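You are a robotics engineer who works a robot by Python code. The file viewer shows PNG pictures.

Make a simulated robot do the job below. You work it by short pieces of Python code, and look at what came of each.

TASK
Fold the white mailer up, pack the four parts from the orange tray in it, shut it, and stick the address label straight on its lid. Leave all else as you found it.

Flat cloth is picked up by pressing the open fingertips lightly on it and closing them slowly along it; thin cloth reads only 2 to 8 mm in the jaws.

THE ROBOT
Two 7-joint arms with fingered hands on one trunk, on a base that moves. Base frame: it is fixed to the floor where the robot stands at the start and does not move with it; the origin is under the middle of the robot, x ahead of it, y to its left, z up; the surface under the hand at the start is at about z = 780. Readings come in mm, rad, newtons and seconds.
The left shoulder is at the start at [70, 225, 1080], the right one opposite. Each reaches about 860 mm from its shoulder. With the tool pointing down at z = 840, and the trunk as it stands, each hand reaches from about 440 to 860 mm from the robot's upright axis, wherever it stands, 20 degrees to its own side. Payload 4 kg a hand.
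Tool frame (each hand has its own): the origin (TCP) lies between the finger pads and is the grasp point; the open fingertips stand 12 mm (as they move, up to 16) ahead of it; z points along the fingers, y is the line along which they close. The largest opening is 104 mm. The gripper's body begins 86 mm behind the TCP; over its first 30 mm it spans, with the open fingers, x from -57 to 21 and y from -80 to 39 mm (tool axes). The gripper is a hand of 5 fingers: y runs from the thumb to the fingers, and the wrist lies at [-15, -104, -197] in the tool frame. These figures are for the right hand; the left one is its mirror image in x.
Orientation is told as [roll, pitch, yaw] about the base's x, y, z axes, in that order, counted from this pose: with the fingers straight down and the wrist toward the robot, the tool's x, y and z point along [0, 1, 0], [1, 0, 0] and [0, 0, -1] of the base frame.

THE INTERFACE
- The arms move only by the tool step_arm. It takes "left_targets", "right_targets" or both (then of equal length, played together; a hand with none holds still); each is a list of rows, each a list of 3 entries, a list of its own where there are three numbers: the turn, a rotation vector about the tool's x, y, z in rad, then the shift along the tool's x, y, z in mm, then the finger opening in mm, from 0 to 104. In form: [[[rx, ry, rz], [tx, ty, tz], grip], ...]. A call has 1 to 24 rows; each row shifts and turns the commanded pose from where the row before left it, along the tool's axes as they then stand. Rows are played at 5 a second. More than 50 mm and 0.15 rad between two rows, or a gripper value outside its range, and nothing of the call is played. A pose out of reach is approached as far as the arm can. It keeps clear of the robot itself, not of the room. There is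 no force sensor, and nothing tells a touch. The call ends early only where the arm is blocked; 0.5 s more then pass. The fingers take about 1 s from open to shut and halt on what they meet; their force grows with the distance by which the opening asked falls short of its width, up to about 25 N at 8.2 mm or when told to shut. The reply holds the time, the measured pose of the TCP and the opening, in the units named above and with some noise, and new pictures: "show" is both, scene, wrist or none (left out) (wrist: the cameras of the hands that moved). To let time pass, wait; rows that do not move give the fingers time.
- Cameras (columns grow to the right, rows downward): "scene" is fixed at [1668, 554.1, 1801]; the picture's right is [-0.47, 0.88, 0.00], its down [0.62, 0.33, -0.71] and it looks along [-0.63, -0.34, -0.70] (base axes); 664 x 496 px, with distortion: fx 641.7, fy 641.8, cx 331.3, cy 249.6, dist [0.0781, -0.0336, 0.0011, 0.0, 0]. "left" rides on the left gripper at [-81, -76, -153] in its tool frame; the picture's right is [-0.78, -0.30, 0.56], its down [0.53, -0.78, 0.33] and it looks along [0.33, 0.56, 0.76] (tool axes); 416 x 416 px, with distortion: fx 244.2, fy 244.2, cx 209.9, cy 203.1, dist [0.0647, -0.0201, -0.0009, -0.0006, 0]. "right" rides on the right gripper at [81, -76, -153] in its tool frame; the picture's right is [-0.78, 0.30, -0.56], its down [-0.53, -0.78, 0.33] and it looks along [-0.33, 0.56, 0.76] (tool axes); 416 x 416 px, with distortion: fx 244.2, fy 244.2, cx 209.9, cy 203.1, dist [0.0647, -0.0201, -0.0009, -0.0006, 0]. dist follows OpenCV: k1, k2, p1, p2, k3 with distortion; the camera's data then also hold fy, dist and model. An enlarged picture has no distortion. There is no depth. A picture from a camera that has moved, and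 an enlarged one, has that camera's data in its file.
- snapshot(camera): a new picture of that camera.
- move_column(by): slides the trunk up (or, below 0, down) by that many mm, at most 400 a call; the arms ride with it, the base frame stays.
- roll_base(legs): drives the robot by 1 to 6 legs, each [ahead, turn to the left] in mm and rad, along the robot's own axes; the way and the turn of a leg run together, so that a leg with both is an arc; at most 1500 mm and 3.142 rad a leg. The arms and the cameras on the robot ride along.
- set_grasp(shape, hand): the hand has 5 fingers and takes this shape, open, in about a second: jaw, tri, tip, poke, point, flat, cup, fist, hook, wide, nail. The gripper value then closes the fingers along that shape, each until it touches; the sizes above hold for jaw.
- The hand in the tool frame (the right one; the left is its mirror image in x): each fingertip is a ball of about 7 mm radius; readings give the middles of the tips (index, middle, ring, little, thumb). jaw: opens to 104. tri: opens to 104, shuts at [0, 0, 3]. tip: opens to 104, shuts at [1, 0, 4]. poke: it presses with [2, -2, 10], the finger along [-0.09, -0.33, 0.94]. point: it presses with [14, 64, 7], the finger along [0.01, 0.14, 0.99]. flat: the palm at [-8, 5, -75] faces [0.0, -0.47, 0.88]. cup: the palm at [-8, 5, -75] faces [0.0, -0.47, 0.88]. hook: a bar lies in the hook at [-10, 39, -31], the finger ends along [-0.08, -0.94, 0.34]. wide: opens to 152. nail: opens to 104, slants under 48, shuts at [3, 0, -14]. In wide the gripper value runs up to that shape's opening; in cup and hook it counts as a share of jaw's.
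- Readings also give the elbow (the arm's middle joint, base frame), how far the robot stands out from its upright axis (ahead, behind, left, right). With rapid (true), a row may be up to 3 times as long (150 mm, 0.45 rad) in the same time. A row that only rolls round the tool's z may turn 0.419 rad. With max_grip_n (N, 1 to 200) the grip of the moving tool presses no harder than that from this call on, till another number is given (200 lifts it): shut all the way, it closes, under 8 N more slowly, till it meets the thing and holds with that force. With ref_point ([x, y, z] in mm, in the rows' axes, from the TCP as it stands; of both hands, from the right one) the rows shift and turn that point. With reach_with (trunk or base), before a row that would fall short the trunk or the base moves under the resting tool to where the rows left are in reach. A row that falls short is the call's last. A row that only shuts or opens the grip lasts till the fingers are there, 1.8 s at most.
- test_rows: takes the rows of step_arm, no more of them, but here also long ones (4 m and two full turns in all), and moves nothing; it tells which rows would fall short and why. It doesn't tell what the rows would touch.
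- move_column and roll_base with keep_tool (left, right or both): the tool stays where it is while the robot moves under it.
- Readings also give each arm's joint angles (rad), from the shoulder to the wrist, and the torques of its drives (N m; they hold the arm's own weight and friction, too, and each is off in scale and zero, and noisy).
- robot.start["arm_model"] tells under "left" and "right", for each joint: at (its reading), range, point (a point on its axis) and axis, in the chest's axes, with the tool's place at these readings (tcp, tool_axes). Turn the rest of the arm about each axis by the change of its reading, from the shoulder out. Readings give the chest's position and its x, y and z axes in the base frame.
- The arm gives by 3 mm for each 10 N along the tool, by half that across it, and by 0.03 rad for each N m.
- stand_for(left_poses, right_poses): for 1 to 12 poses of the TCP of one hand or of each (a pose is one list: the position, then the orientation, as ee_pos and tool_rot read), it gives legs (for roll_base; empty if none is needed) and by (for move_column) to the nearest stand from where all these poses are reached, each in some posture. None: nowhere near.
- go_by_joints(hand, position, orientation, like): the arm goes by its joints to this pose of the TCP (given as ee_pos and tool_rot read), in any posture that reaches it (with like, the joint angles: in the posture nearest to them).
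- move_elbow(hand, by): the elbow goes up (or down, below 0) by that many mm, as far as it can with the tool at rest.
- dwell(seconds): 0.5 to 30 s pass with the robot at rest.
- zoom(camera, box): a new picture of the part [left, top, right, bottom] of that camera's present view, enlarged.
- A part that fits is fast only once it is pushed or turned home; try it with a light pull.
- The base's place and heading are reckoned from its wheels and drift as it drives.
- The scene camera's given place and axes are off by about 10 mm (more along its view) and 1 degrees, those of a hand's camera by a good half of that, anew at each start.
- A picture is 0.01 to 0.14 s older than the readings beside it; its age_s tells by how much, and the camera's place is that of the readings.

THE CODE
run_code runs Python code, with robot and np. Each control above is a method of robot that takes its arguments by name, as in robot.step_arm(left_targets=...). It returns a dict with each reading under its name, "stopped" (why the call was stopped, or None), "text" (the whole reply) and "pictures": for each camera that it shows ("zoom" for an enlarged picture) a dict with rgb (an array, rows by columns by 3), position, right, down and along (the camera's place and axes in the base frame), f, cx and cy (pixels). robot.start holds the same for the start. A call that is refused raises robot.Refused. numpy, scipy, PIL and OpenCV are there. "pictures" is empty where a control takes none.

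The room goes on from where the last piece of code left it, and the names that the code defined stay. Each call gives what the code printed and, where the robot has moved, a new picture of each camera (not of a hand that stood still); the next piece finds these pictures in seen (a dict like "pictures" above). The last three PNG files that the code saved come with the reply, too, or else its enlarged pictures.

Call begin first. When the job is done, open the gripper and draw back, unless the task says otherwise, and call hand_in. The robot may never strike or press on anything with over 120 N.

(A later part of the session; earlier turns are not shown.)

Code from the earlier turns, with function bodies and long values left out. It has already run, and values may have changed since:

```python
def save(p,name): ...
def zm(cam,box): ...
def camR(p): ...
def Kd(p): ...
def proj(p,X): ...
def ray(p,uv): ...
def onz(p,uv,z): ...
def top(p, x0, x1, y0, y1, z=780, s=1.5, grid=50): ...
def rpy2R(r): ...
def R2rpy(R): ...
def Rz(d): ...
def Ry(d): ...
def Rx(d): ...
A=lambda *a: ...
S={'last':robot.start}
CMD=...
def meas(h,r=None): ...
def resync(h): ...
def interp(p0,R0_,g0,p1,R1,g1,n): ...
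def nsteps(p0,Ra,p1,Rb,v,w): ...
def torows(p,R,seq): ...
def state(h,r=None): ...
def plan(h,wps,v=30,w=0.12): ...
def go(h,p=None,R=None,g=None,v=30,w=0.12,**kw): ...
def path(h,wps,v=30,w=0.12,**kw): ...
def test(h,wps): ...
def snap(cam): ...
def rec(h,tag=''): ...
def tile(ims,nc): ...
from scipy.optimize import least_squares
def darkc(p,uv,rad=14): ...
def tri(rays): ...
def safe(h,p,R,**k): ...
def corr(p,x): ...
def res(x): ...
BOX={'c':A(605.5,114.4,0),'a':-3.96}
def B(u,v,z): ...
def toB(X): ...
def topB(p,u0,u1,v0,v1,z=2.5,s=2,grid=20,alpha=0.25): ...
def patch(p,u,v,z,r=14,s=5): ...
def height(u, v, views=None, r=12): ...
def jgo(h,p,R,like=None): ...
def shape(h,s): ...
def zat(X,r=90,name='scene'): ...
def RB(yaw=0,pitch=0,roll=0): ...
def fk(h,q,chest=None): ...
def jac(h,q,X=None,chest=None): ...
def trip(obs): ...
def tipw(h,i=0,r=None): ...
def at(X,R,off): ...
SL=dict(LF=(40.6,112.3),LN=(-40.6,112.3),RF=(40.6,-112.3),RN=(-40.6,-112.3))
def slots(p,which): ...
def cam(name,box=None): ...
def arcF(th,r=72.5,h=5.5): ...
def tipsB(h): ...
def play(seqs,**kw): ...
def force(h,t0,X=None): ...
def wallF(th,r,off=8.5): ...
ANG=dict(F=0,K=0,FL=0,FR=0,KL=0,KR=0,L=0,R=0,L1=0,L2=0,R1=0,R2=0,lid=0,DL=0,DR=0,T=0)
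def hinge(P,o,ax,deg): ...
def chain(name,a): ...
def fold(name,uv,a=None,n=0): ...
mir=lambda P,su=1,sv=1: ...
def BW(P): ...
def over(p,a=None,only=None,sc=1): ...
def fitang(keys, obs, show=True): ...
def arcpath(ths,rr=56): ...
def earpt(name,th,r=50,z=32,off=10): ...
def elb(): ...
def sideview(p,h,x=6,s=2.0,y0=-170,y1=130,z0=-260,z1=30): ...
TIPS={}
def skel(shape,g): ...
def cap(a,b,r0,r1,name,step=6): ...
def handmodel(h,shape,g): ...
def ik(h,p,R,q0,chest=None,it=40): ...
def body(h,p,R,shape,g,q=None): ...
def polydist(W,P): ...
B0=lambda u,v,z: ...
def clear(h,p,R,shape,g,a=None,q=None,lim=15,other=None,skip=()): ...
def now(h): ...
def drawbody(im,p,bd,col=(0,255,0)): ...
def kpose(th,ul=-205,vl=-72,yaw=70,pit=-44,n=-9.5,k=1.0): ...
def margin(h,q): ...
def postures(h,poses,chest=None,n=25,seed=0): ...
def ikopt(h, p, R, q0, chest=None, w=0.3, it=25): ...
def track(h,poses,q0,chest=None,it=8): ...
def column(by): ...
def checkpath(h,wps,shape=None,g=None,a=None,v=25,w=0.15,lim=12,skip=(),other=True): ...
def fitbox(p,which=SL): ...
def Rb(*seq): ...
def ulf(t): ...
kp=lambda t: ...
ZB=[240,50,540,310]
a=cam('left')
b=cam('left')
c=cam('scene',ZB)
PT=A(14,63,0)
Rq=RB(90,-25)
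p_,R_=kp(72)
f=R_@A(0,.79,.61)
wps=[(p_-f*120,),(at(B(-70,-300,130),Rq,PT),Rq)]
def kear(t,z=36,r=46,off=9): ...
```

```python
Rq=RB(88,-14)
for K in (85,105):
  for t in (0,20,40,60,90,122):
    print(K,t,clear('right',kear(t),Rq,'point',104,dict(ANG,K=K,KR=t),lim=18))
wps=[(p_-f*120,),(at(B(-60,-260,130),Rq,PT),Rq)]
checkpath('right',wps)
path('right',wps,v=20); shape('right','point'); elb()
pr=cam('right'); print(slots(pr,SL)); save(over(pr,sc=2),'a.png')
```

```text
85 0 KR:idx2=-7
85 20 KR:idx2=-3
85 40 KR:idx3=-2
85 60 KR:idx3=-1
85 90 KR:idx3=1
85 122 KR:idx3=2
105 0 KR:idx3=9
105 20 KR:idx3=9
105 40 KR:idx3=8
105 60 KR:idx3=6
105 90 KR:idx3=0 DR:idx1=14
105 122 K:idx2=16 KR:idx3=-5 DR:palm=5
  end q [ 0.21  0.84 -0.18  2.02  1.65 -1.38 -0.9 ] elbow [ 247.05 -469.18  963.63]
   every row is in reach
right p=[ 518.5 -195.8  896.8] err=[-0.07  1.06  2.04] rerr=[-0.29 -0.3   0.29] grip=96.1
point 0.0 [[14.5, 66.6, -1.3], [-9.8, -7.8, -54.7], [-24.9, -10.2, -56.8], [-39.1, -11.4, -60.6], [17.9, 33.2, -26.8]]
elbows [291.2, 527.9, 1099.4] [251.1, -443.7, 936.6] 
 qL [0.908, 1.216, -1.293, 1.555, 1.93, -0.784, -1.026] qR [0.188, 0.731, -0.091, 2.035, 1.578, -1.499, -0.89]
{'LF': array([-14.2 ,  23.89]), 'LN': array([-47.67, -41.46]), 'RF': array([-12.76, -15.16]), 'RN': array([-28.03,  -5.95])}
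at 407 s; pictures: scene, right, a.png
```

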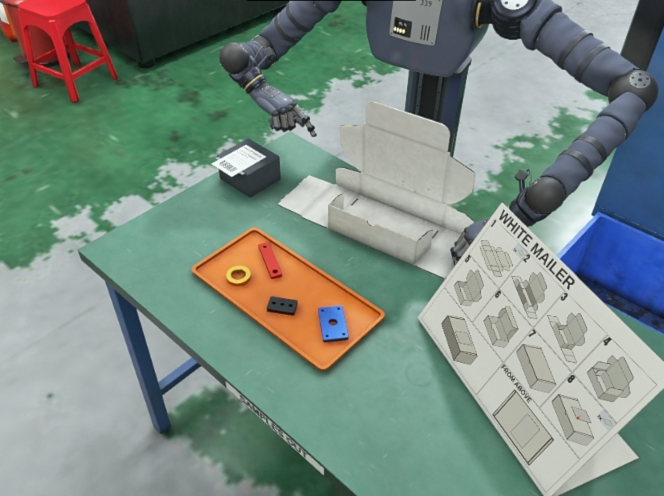

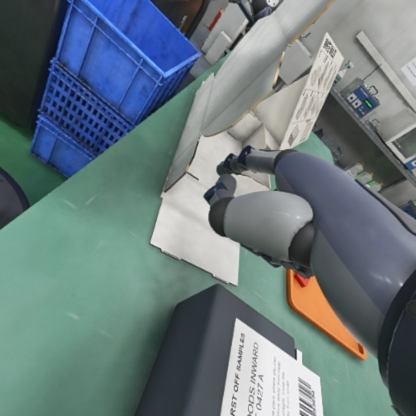

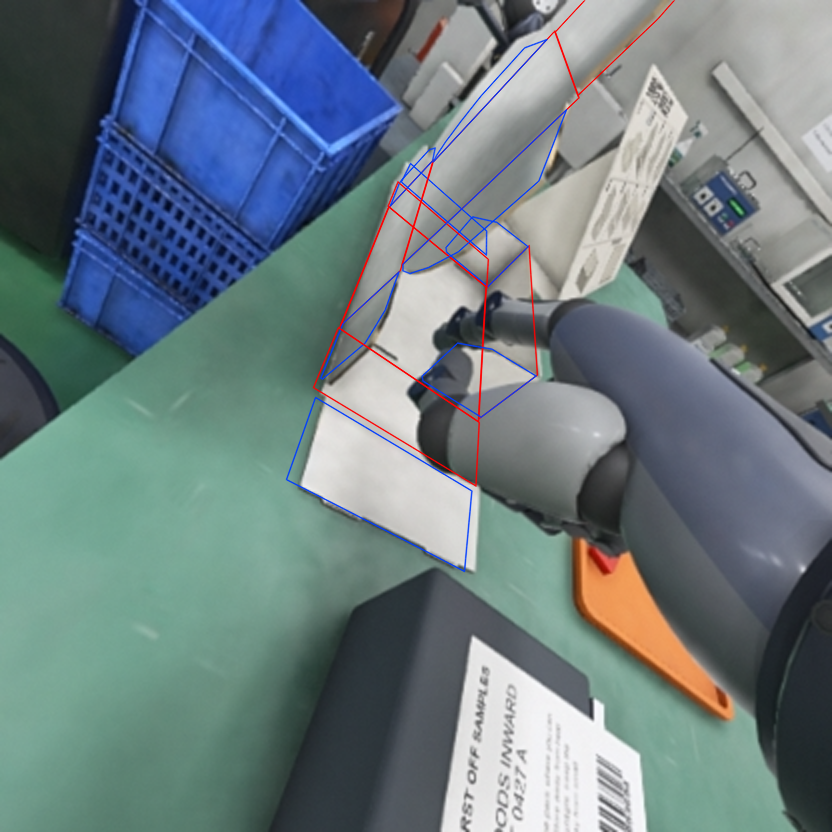

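```python
def fitall(keys,obs,pose=True,show=True):
    old=dict(c=BOX['c'].copy(),a=BOX['a'])
    def f(x):
        a=dict(ANG); a.update(zip(keys,x[3:]))
        if pose: BOX['c']=A(x[0],x[1],0); BOX['a']=x[2]
        r_=[(proj(p,BW(fold(n,[uv],a,nn)))[0]-np.array(px))*np.linalg.norm(BW(fold(n,[uv],a))[0]-p['position'])/p['f'] for p,n,uv,nn,px in obs]
        return np.concatenate(r_+[(x[:3]-[old['c'][0],old['c'][1],old['a']])*0.02,(x[3:]-np.array([ANG[k] for k in keys]))*0.01])
    s=least_squares(f,[BOX['c'][0],BOX['c'][1],BOX['a']]+[ANG[k] for k in keys]); f(s.x); ANG.update(zip(keys,s.x[3:].tolist()))
    if show: print('box',BOX['c'][:2],round(BOX['a'],2),dict(zip(keys,s.x[3:].round(1).tolist())),'res mm',s.fun[:2*len(obs)].round(1))
pl=cam('left')
fitall(['K','lid'],[(pr,'R2',(-71,-270),1.5,(150.3,242.8)),(pr,'R2',(71,-270),1.5,(237.3,285.3)),(pl,'L2',(-71,270),1.5,(300.5,347.5)),
 (c,'R2',(71,-270),1.5,(118,293)),(c,'R2',(-71,-270),1.5,(178,239)),(c,'L',(77.5,192.5),1.5,(437,435)),(c,'DR',(-269,-171.5),1.5,(237,146)),(c,'DL',(-269,171.5),1.5,(494,235)),(c,'KR',(-132,-188),1.5,(229,226))])
save(tile([over(pr,sc=1.2),over(pl,sc=1.2),over(c)],2),'a.png')
```

```text
box [596.74 119.83] -3.68 {'K': 92.8, 'lid': 2.0} res mm [-1.3 -0.4 -0.5  0.6  0.   1.8 -2.   1.2 -0.9 -0.8  0.4  0.9 -0.8 -1.6  0.9  1.5 -0.5 -0.5]
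at 407 s; pictures: a.png
```

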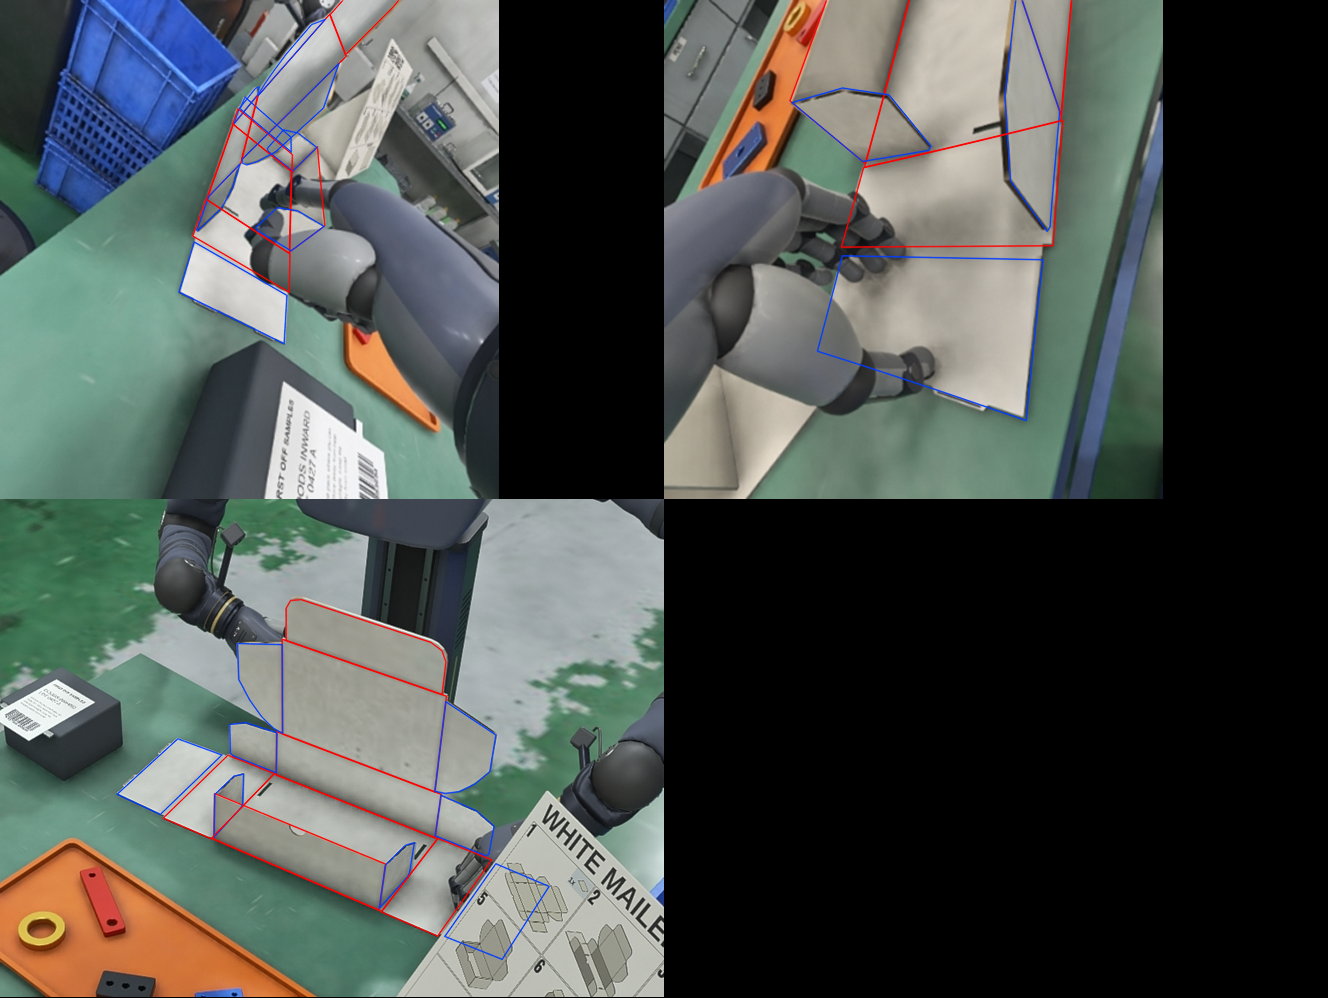

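```python
PT=A(14,64,-0.5); Rq=RB(88,-14)
wps=[(at(B(-50,-190,95),Rq,PT),Rq),(at(B(-50,-128,52),Rq,PT),),(at(B(-64,-128,52),Rq,PT),)]
checkpath('right',wps)
path('right',wps,v=15)
for K in (90,80,70,65):
    X=BW(fold('KR',[(-76.5-52,-128)],dict(ANG,K=K),9))[0]; print(K,clear('right',at(X,Rq,PT),Rq,'point',104,dict(ANG,K=K)))
    go('right',at(X,Rq,PT),v=5,quiet=True)
a=cam('left')
go('right',at(B(-52,-128,52),Rq,PT),v=5)
robot.dwell(seconds=1.5); b=cam('left')
save(tile([over(a,dict(ANG,K=65),sc=1.2),over(b,dict(ANG,K=85),sc=1.2)],2),'a.png')
for yaw in (-110,-125,-140):
  for u,v in ((5,20),(15,20),(15,45)):
    p,R=B(u,v,14),RB(yaw); q,e=ikopt('left',p,R,S['last']['left_joint angles'])
    print(yaw,u,v,round(margin('left',q),2),fk('left',q)[2][3].round(),[clear('left',p,R,'jaw',85,dict(ANG,K=t),q,skip=('base','table'),lim=15) for t in (90,100)])
```

```text
8/9 [ -38. -190.   36.] KR:th3=8
  9/9 [ -52. -190.   36.] K:idx3=8 KR:th3=-5 DR:idx1=3
  end q [ 0.31  0.55 -0.53  1.91  1.3  -1.23 -0.84] elbow [ 285.05 -389.75  909.62]
   every row is in reach
right p=[529.6 -66.9 816.7] err=[-2.84 -0.04  0.67] rerr=[-0.16 -0.21 -0.03] grip=96.2
90 K:idx3=7 KR:th3=-5 DR:idx1=3
80 K:idx3=7 KR:th3=-2 DR:idx2=8
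70 K:idx3=7 KR:idx3=0 DR:idx2=13
65 K:idx3=7 KR:idx3=0 DR:idx2=15
right p=[543.6 -65.3 817.8] err=[-0.82  2.33  1.77] rerr=[-0.09 -0.1   0.17] grip=0.1
-110 5 20 0.73 [ 416.  416. 1044.] ['lid:cam=13 DL:cam=3', 'lid:cam=4 DL:cam=-16']
-110 15 20 0.72 [ 421.  409. 1044.] ['DL:forearm=6', 'lid:cam=3 DL:cam=-20']
-110 15 45 0.7 [ 414.  420. 1047.] ['FL:th2=15 DL:cam=13', 'FL:th2=15 DL:cam=-20']
-125 5 20 0.59 [ 436.  394. 1052.] ['DL:forearm=8', 'lid:forearm=11 DL:forearm=-0 T:forearm=13']
-125 15 20 0.58 [ 441.  386. 1052.] ['DL:forearm=11', 'lid:forearm=13 DL:forearm=1 T:forearm=15']
-125 15 45 0.55 [ 435.  398. 1055.] ['', 'DL:forearm=7']
-140 5 20 0.46 [ 454.  371. 1060.] ['DL:forearm=12', 'lid:forearm=4 DL:forearm=3 T:forearm=3']
-140 15 20 0.45 [ 458.  363. 1061.] ['F:th3=14 DL:forearm=14', 'F:th3=14 lid:forearm=6 DL:forearm=5 T:forearm=3']
-140 15 45 0.43 [ 453.  376. 1064.] ['F:th3=14', 'F:th3=14 DL:forearm=11']
at 417 s; pictures: scene, right, a.png
```

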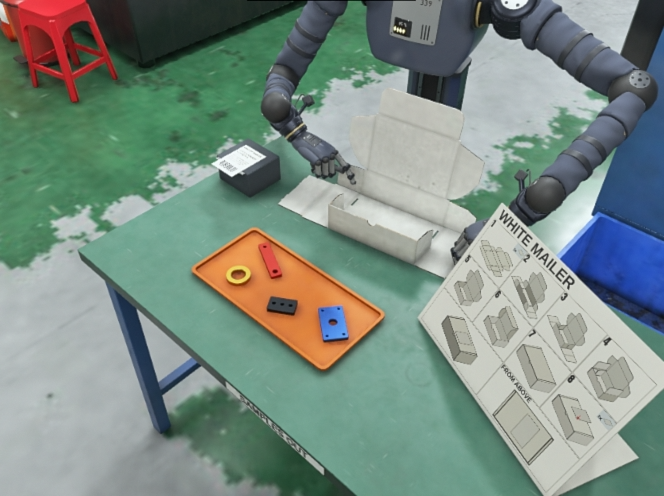

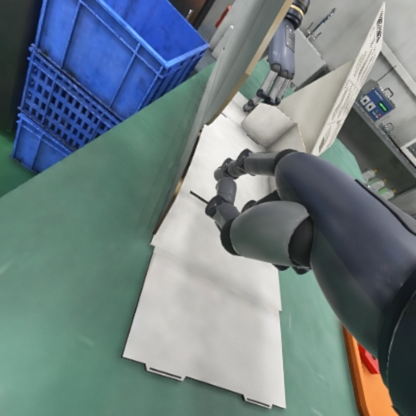

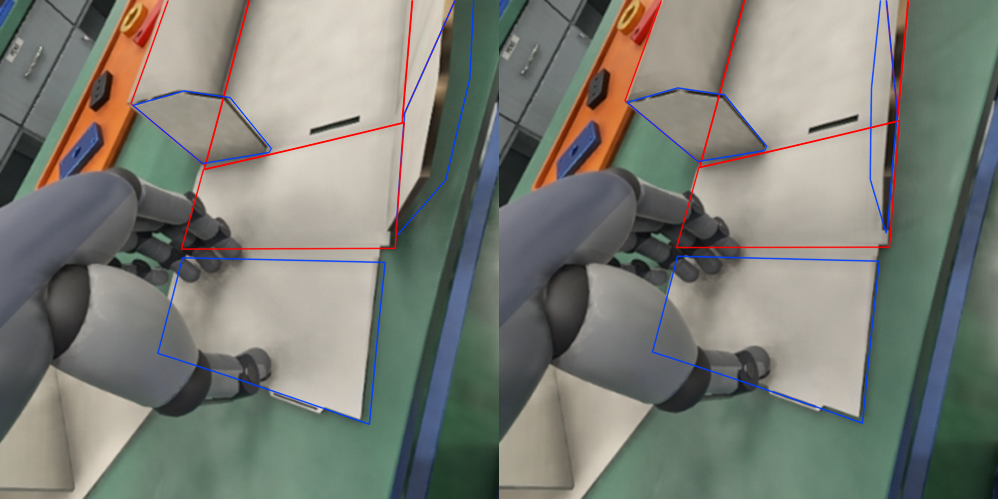

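```python
ANG.update(K=80,lid=1)
path('right',[(at(B(-50,-215,80),Rq,PT),)],v=15)
HL=B(15,40,14); RL=RB(-125)
wps=[(B(-5,230,40),),(B(0,215,105),RB(-75),85),(B(15,150,110),RB(-115)),(B(15,40,105),RL)]
checkpath('left',wps,skip=('table','L','L2'))
path('left',wps,v=20); elb()
r=robot.move_elbow(hand='left',by=60); S['last']=r; elb()
checkpath('left',[(HL,)],a=dict(ANG,K=95),skip=('table','base'))
```

```text
right p=[ 540.9 -152.9  844.2] err=[0.08 1.68 0.17] rerr=[-0.09 -0.1   0.05] grip=0.1
  end q [ 1.22  0.66 -1.31  1.38  1.94 -1.56 -1.57] elbow [ 439.09  412.16 1090.51]
   every row is in reach
left p=[614.5 160.1 886. ] err=[0.22 1.32 1.  ] rerr=[-0.25  0.05 -0.  ] grip=86.4
elbows [436.6, 413.3, 1092.3] [264.8, -408.6, 913.6] 
 qL [1.218, 0.667, -1.302, 1.391, 1.941, -1.559, -1.566] qR [0.232, 0.609, -0.246, 1.911, 1.438, -1.433, -0.969]
elbows [452.1, 418.1, 1154.1] [269.0, -413.3, 916.6] 
 qL [1.492, 0.677, -1.74, 1.391, 2.213, -1.365, -1.674] qR [0.236, 0.609, -0.246, 1.915, 1.44, -1.435, -0.963]
  end q [ 1.28  0.62 -1.67  1.26  2.09 -1.31 -1.77] elbow [ 451.72  399.86 1094.25]
   every row is in reach
at 424 s; pictures: scene, right, left
```

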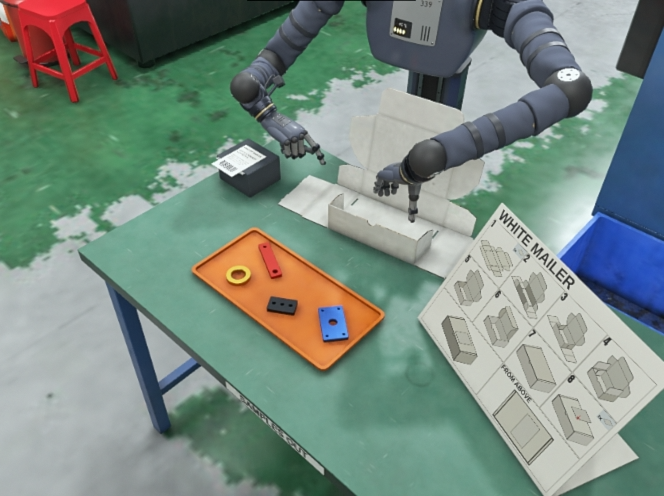

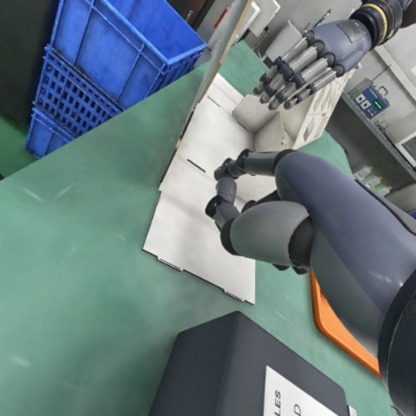

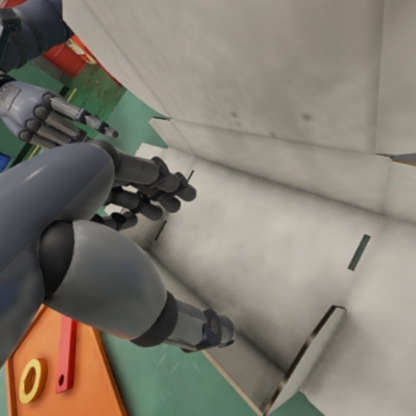

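```python
go('left',B(15,40,28),v=20); tl=S['last']['left_joint torques']
go('left',B(15,40,5),v=5); print(force('left',tl)); elb()
wps=[(at(B(-50,-230,70),Rq,PT),),(at(B(-108,-230,45),Rq,PT),),(at(B(-108,-164,36),Rq,PT),)]
checkpath('right',wps)
path('right',wps,v=15); tr=S['last']['right_joint torques']; ims=[]
for ts in ([-10,0,10,20],[30,40,50,60]):
    r=path('right',[(kear(t,r=48),) for t in ts],v=4,quiet=True); print(ts[-1],tipsB('right')[0],force('right',tr,tipw('right',0)))
    ims+=[over(cam('scene',ZB),dict(ANG,K=90,KR=ts[-1])),over(cam('right'),dict(ANG,K=90,KR=ts[-1]),sc=1.2)]
save(tile(ims,2),'a.png')
```

```text
left p=[613.7 160.  807.4] err=[-0.58  1.22 -0.6 ] rerr=[-0.05  0.12 -0.12] grip=86.4
left p=[614.2 159.1 793.4] err=[-0.08  0.32  8.4 ] rerr=[-0.66  0.09 -0.17] grip=85.5
[-1.38  1.97 15.15]
elbows [455.5, 400.4, 1102.9] [267.1, -409.7, 913.0] 
 qL [1.33, 0.611, -1.763, 1.253, 2.171, -1.272, -1.81] qR [0.237, 0.611, -0.244, 1.916, 1.44, -1.436, -0.958]
  1/7 [ -38. -292.   54.] block:ring2=26
  2/7 [ -58. -292.   46.] block:lit2=21
  3/7 [ -77. -292.   37.] block:lit3=22
  7/7 [ -96. -226.   20.] KR:idx2=10
  end q [ 0.1   0.62 -0.4   2.04  1.31 -1.24 -0.91] elbow [ 227.75 -410.4   904.44]
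   every row is in reach
right p=[485.8 -97.7 800.4] err=[-0.42  2.26  0.37] rerr=[-0.2  -0.09  0.05] grip=0.1
20 [ -70.12 -162.23   35.98] [-1.49  0.35 -0.63]
60 [ -38.53 -146.55   35.71] [-1.11 -0.61  0.02]
at 435 s; pictures: scene, right, left, a.png
```

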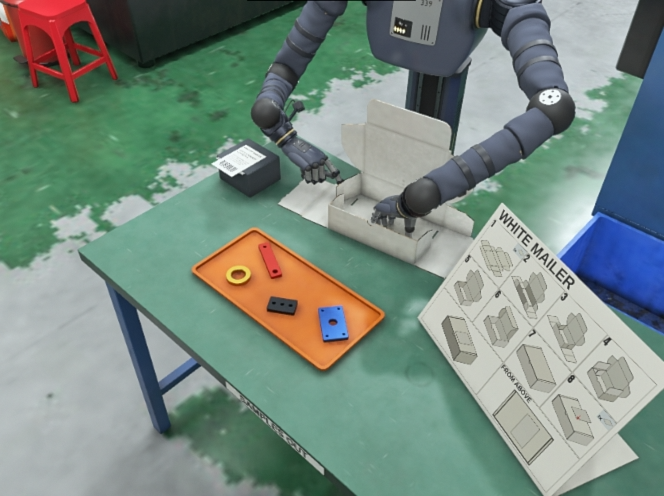

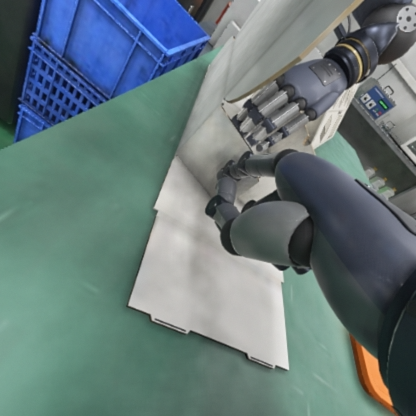

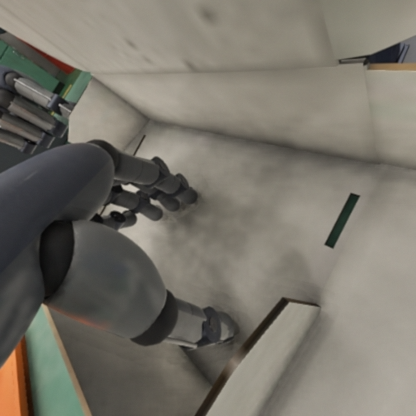

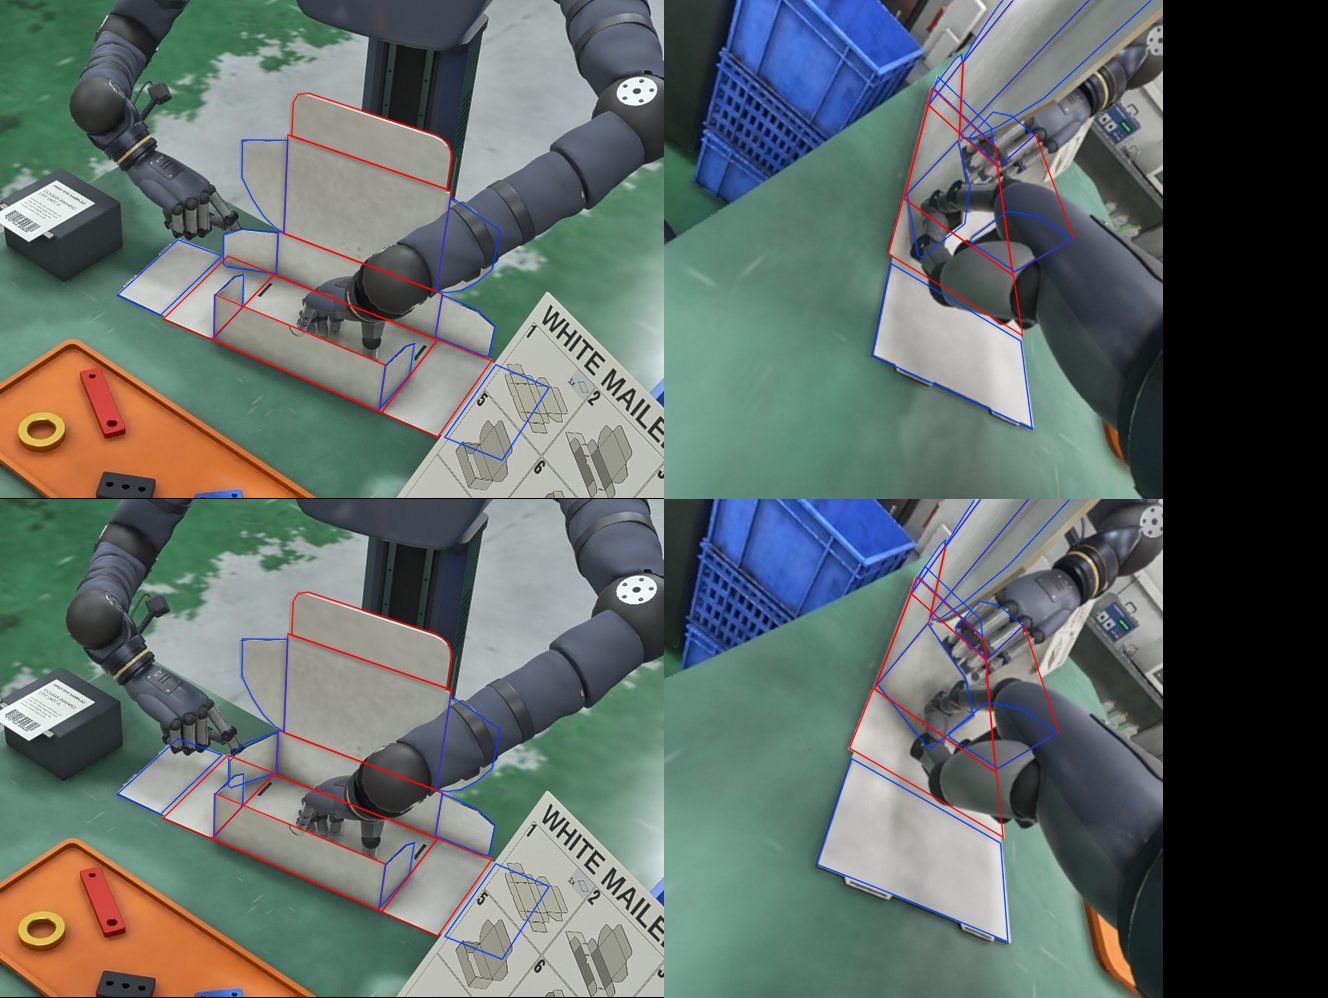

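```python
ANG.update(K=91)
r=path('right',[(kear(t,r=48),) for t in (70,80,90,100,110,118,124)],v=4); print(tipsB('right')[0])
a=cam('left',[40,50,200,210]); robot.dwell(seconds=0.7)
r=path('right',[(kear(t,r=48),) for t in (110,95,80,68)]+[(at(B(-35,-175,60),Rq,PT),)],v=6)
robot.dwell(seconds=1)
b=cam('left',[40,50,200,210]); c=zat(B(0,-116,40),90)
save(tile([over(a,dict(ANG,KR=124),sc=1.2),over(b,dict(ANG,KR=90),sc=1.2),over(c,dict(ANG,KR=90)),c],2),'a.png')
```

```text
right p=[564.7 -36.7 799.8] err=[-2.02  0.92 -0.23] rerr=[-0.09 -0.1   0.05] grip=95.9
[-34.3  -97.92  34.62]
right p=[ 555.7 -113.   825.4] err=[-2.66  2.62  1.37] rerr=[-0.1  -0.21  0.02] grip=96.3
at 445 s; pictures: scene, right, a.png
```

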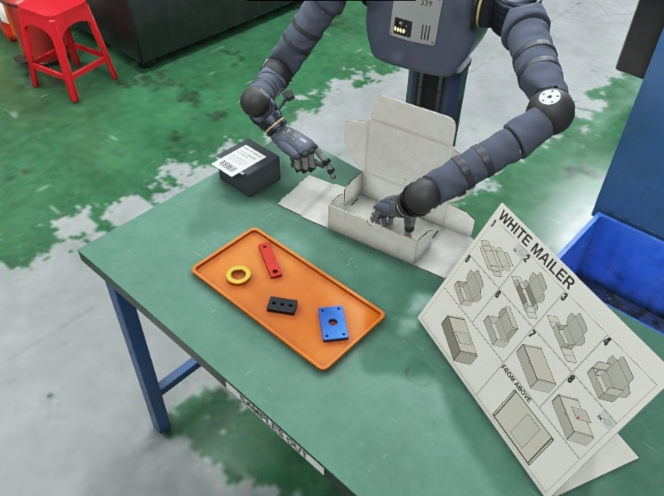

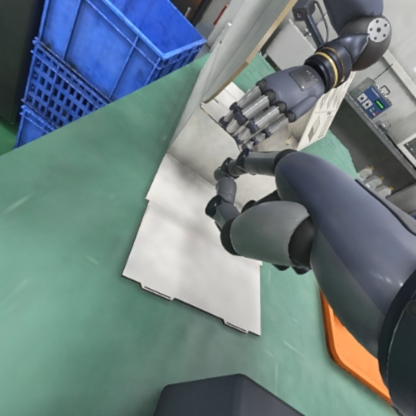

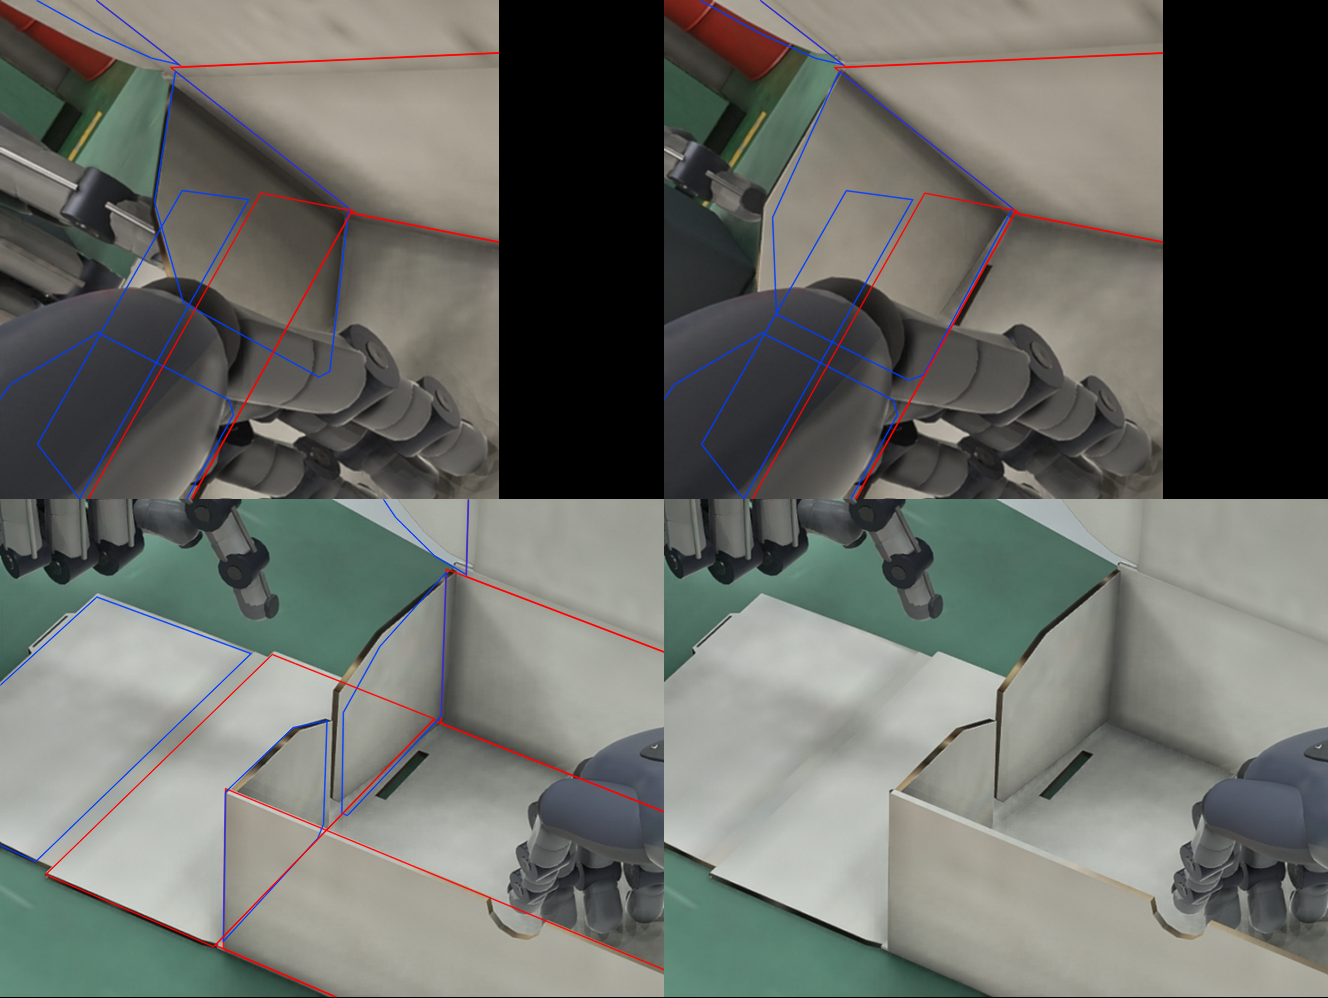

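```python
ANG.update(K=87,KR=86)
def swivel(h,q,p,R,dz):
    q=np.array(q,float); z0=fk(h,q)[2][3][2]
    for _ in range(200):
        z=fk(h,q)[2][3][2]
        if abs(z-z0-dz)<4: break
        J=jac(h,q); J[:3]/=300; nv=np.linalg.svd(J)[2][-1]; s=np.sign(fk(h,q+nv*.01)[2][3][2]-z)*np.sign(z0+dz-z)
        q,e=ik(h,p,R,q+s*nv*.02)
    return q
for pit in (5,15,25):
  for v in (20,60):
    p,R=B(76.5,v,55),RB(0,pit); q,e=ikopt('left',p,R,[1.3,0.9,-1.3,1.7,1.0,-1.3,0.8])
    for dz in (0,80):
        q2=swivel('left',q,p,R,dz); print(pit,v,dz,round(margin('left',q2),2),fk('left',q2)[2][3].round(),clear('left',p,R,'jaw',40,None,q2,lim=30,skip=('F',)))
Rw=RB(-15,12,15); HIr=A(8,33,-17)
def wing(s,th,r,u,off=9.5):
    t=np.radians(th); return (u,s*(119.5+r*np.cos(t)+off*np.sin(t)),1.5+r*np.sin(t)-off*np.cos(t))
print(np.array([Rz(-BOX['a'])@Rw@(t-HIr) for t in TIPS[('hook',104)]]))
for th,rr in ((15,112),(30,115),(50,118),(70,122),(90,125)):
    p=at(B(*wing(-1,th,rr,54)),Rw,HIr); q,e=ikopt('right',p,Rw,[1.2,0.5,-1.3,1.7,1.0,-1.3,1.0])
    print(th,round(margin('right',q),2),fk('right',q)[2][3].round(),clear('right',p,Rw,'hook',104,dict(ANG,R=th),q,lim=12,other=now('left')))
```

```text
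5 20 0 0.74 [ 425.  418. 1067.] lid:forearm=7 DL:forearm=15 T:forearm=-18
5 20 80 0.7 [ 450.  414. 1144.] T:forearm=-6
5 60 0 0.73 [ 405.  442. 1070.] FL:lit3=26 lid:forearm=16 DL:forearm=22 T:forearm=0
5 60 80 0.7 [ 431.  439. 1147.] FL:lit3=26 T:forearm=7
15 20 0 0.72 [ 441.  402. 1078.] lid:forearm=28 T:forearm=3
15 20 80 0.7 [ 462.  397. 1154.] T:forearm=19
15 60 0 0.75 [ 424.  426. 1078.] FL:lit3=27 T:forearm=20
15 60 80 0.7 [ 445.  422. 1156.] FL:lit3=27
25 20 0 0.65 [ 458.  381. 1088.] T:forearm=19
25 20 80 0.65 [ 476.  373. 1165.] 
25 60 0 0.67 [ 444.  405. 1090.] FL:lit3=27
25 60 80 0.64 [ 462.  398. 1167.] FL:lit3=27
[[ -0.16  -0.01   0.23]
 [ -2.9  -14.77 -12.06]
 [-12.76 -32.06  -9.8 ]
 [-25.53 -50.34   1.1 ]
 [ 29.54  26.27  30.57]]
15 0.57 [ 386. -426. 1015.] R2:idx2=-6 table:mid3=2
30 0.52 [ 396. -425. 1028.] R2:idx2=-4
50 0.5 [ 420. -413. 1049.] R2:idx1=-3
70 0.51 [ 446. -387. 1068.] R2:idx3=1
90 0.48 [ 470. -351. 1080.] R2:idx3=1
at 445 s; pictures: none, as the robot has not moved
```

```python
Rw=RB(-10,10,15)
wps=[(at(B(-20,-220,150),Rq,PT),),(B(60,-230,150),RB(40,0,0)),(at(B(115,-230,110),Rw,HIr),Rw)]
checkpath('right',wps)
path('right',wps,v=25); shape('right','hook'); elb()
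Rpn=RB(0,15)
wps=[(B(15,40,30),),(B(30,45,125),None,50),(B(100,50,150),RB(-60,10)),(B(90,50,110),Rpn),(B(76,50,58),Rpn)]
checkpath('left',wps,skip=('table','base'))
```

```text
end q [ 0.66  0.46 -0.67  1.86  0.52 -1.61  1.11] elbow [ 378.21 -359.34  950.22]
   every row is in reach
right p=[ 660.1 -110.   879.1] err=[-1.14  1.87  1.58] rerr=[-0.1  -0.24  0.17] grip=96.3
hook 39.9 [[7.9, 35.1, -13.4], [-10.2, 37.6, -10.3], [-28.1, 35.6, -13.0], [-47.1, 26.0, -28.3], [47.4, 50.1, -42.1]]
elbows [454.9, 397.5, 1107.1] [354.1, -290.4, 905.5] 
 qL [1.325, 0.607, -1.765, 1.25, 2.169, -1.265, -1.812] qR [0.508, 0.223, -0.41, 1.878, 0.284, -1.728, 0.841]
  end q [ 1.4   0.7  -1.71  1.65  1.08 -1.12  1.03] elbow [ 442.45  421.55 1130.09]
   every row is in reach
at 451 s; pictures: scene, right
```

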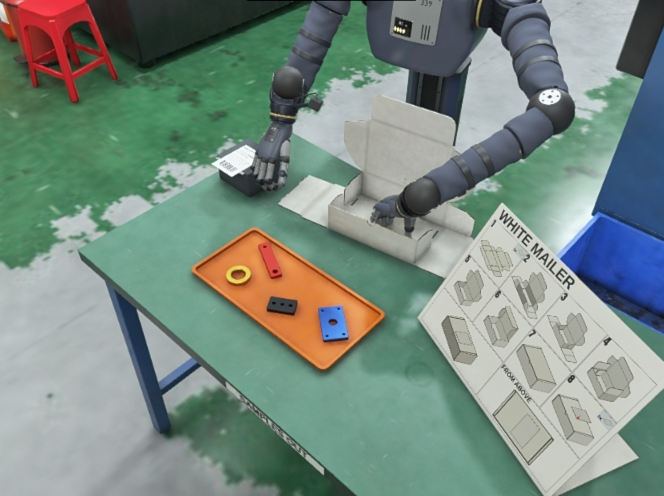

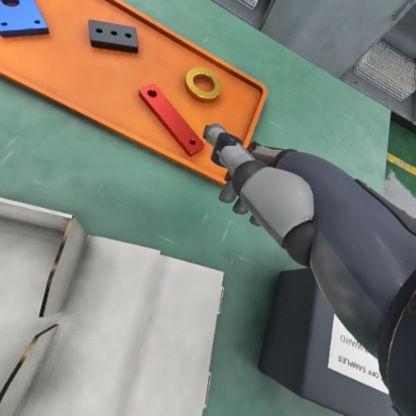

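```python
r=robot.move_elbow(hand='right',by=170); S['last']=r; elb()
path('left',wps,v=20); elb()
a=cam('left'); b=cam('scene',ZB)
save(tile([over(a,sc=1.2),over(b)],2),'a.png')
print(tipsB('left'))
```

```text
elbows [455.6, 399.3, 1104.5] [423.5, -427.0, 1073.1] 
 qL [1.328, 0.609, -1.765, 1.253, 2.169, -1.267, -1.81] qR [1.155, 0.717, -1.351, 1.878, 0.819, -1.299, 1.517]
left p=[675.  164.8 838.1] err=[-0.79 -0.04  0.1 ] rerr=[ 0.12  0.12 -0.36] grip=50.1
elbows [464.8, 400.3, 1207.4] [422.9, -428.9, 1070.7] 
 qL [1.721, 0.604, -2.162, 1.663, 1.257, -0.866, 1.161] qR [1.15, 0.717, -1.344, 1.88, 0.817, -1.304, 1.511]
[[104.43  43.65  45.62]
 [104.96  60.54  46.06]
 [106.85  77.83  49.24]
 [112.46  92.77  60.1 ]
 [ 42.94  49.6   64.03]]
at 460 s; pictures: scene, left, a.png
```

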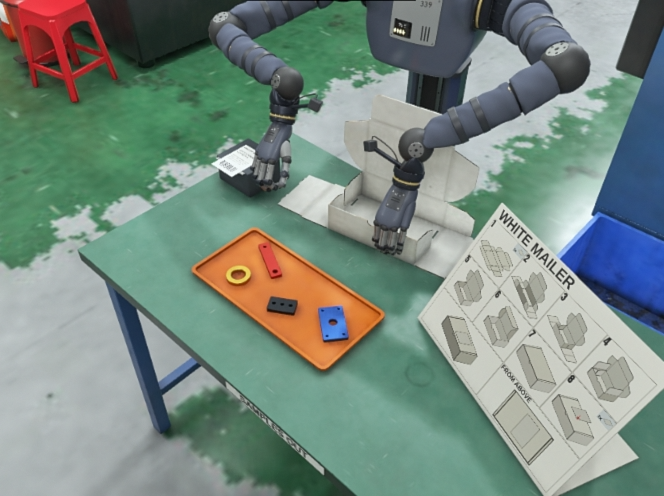

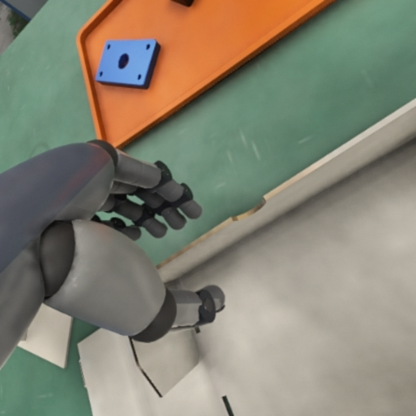

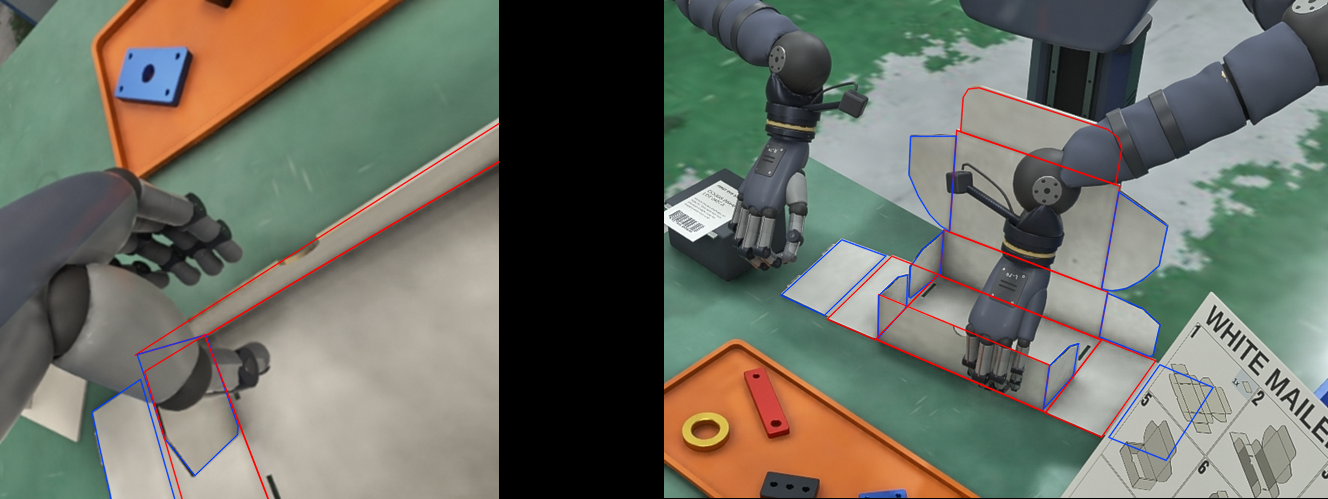

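```python
Rpn=RB(0,8)
go('left',B(76,50,58),Rpn,g=24,v=10)
r=go('left',g=0,max_grip_n=6); print(r['left_fingertips'],tipsB('left'))
P0=CMD['left']['p'].copy()
def tiltpose(t,p,R,k=1):
    Rt=Rz(BOX['a'])@Ry(-t)@Rz(-BOX['a']); o=B(-78,0,0); return (o+Rt@(p-o),Rz(BOX['a'])@Ry(-t*k)@Rz(-BOX['a'])@R)
path('left',[tiltpose(t,P0,Rpn) for t in (4,8,12,16)],v=5,w=0.05)
robot.dwell(seconds=0.5)
a=cam('right'); b=cam('scene',ZB)
save(tile([over(a,sc=1.2),over(b)],2),'a.png'); elb()
```

```text
left p=[675.1 165.3 838.6] err=[-0.69  0.46  0.6 ] rerr=[-0.12 -0.03  0.09] grip=27.7
left p=[675.8 164.9 838.5] err=[0.01 0.06 0.5 ] rerr=[-0.11  0.09  0.09] grip=0.0
[[-6.2, 5.1, 4.3], [10.7, 6.4, 4.0], [28.5, 4.4, 1.1], [42.7, 2.6, -12.3], [0.2, -10.4, 2.2]] [[80.46 43.86 53.54]
 [81.76 60.76 53.62]
 [80.16 78.56 56.74]
 [80.24 92.79 70.23]
 [65.4  50.24 57.78]]
left p=[653.6 166.8 879.4] err=[-0.29  0.55  1.2 ] rerr=[-0.37  0.4  -0.15] grip=0.0
elbows [423.8, 450.6, 1202.4] [422.6, -426.8, 1075.9] 
 qL [1.712, 0.792, -2.152, 2.063, 0.522, -0.991, 1.684] qR [1.145, 0.716, -1.347, 1.876, 0.81, -1.297, 1.511]
at 466 s; pictures: scene, left, a.png
```

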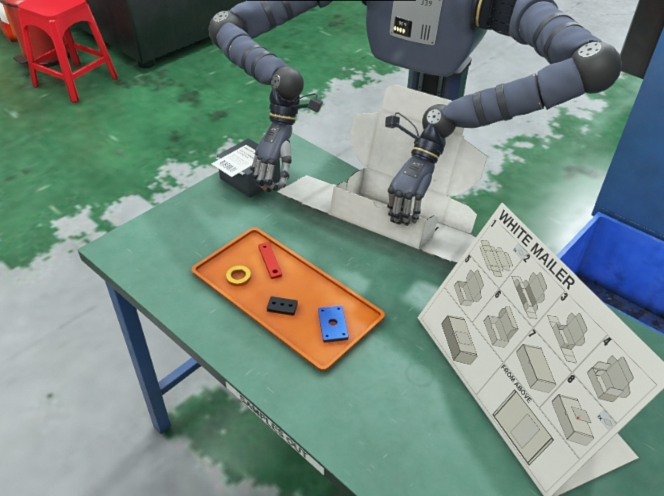

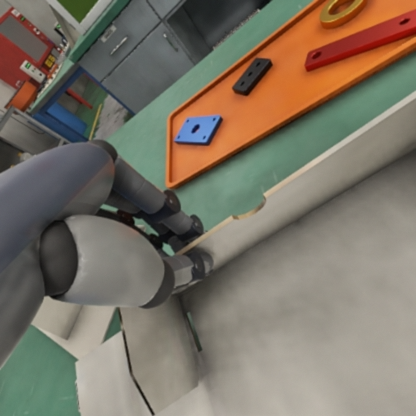

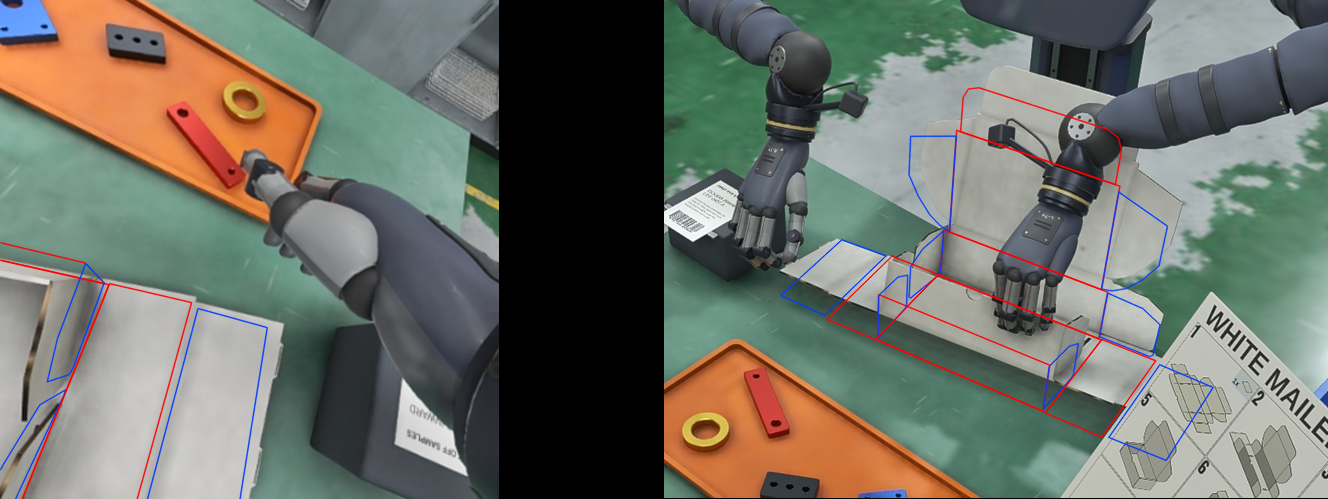

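```python
print(trip([(a,(283/1.2,322/1.2)),(b,(118,270))]))
d=np.array([Rz(-BOX['a'])@Rw@(t-HIr) for t in TIPS[('hook',104)]]); print(d)
wps=[(at(B(102,-228,60),Rw,HIr),),(at(B(102,-228,22.5),Rw,HIr),)]
checkpath('right',wps,other=False,skip=('R','R2'))
path('right',wps,v=12); print(tipsB('right'))
go('right',at(B(58,-228,22.5),Rw,HIr),v=6); print(tipsB('right'))
save(tile([zat(B(60,-220,30),80),cam('right')],2),'a.png')
```

```text
(array([ 650.8 , -151.14,  825.55]), array([  71.35, -266.93,   45.55]), array([2.12, 2.12]))
[[ -0.17  -0.02   0.22]
 [ -1.19 -15.04 -12.01]
 [ -9.58 -33.11  -9.94]
 [-21.07 -52.37   0.69]
 [ 26.07  28.93  31.31]]
  5/5 [  66. -225.   10.] table:mid3=4
  end q [ 0.99  0.7  -1.41  1.79  0.64 -1.15  1.56] elbow [ 407.3  -420.27 1036.91]
   every row is in reach
right p=[ 647.  -107.9  790.9] err=[-1.4   1.14  0.88] rerr=[-0.3  -0.31  0.26] grip=39.9
[[  99.86 -226.49   22.8 ]
 [  99.66 -243.35   11.6 ]
 [  90.72 -260.33   13.17]
 [  80.83 -280.49   24.32]
 [ 126.23 -197.4    56.01]]
right p=[ 603.5 -105.3  789. ] err=[-0.99  0.91 -1.02] rerr=[-0.3  -0.31  0.26] grip=39.9
[[  56.28 -226.69   20.9 ]
 [  56.08 -243.55    9.7 ]
 [  47.15 -260.53   11.27]
 [  37.25 -280.69   22.42]
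 [  82.66 -197.6    54.11]]
at 471 s; pictures: scene, right, a.png
```

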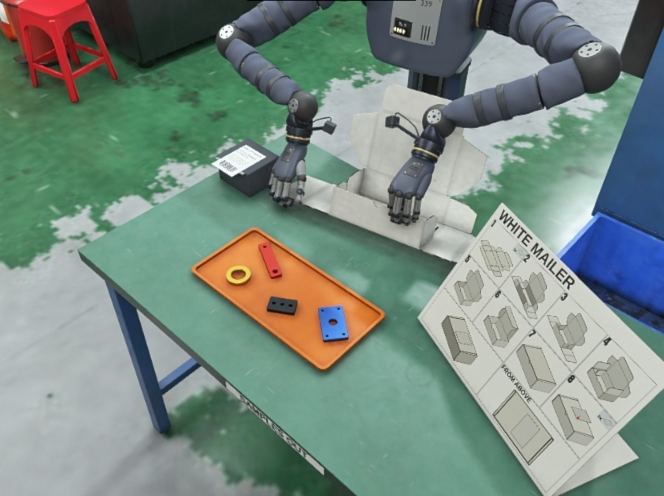

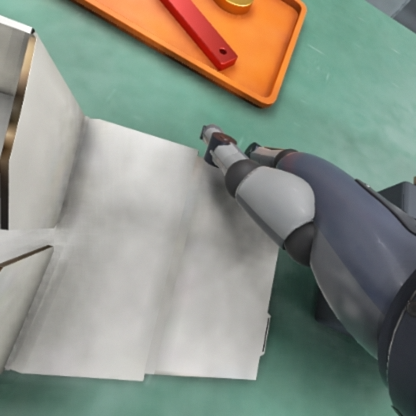

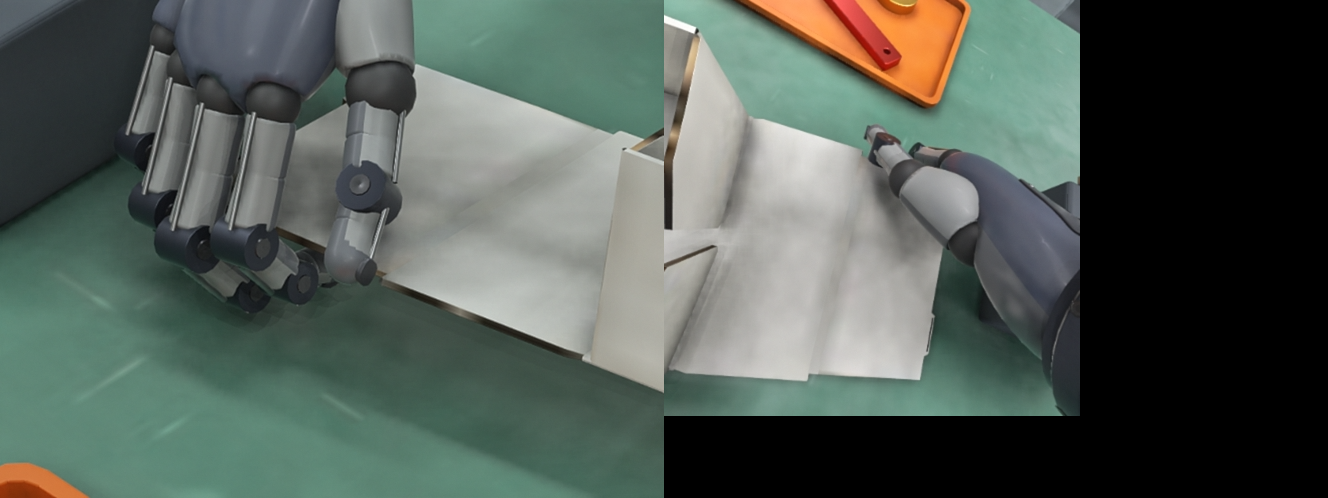

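```python
path('left',[tiltpose(t,P0,Rpn) for t in (12,8,4,1.5)],v=4,w=0.04)
go('left',g=50,max_grip_n=200)
robot.dwell(seconds=0.5)
a=cam('scene',ZB)
wps=[(B(84,50,125),RB(0,15)),(B(90,50,150),RB(-60,10)),(B(15,40,125),RL,85),(B(15,40,42),RL)]
checkpath('left',wps,skip=('table','base'))
save(over(a),'a.png')
```

```text
left p=[673.7 165.1 842.9] err=[-0.53  0.16  0.89] rerr=[ 0.04 -0.26 -0.1 ] grip=0.0
left p=[673.8 165.  843.4] err=[-0.43  0.06  1.39] rerr=[-0.1   0.21 -0.14] grip=49.3
  end q [ 1.21  0.64 -1.48  1.3   1.98 -1.41 -1.69] elbow [ 443.26  406.36 1084.28]
   every row is in reach
at 475 s; pictures: scene, left, a.png
```

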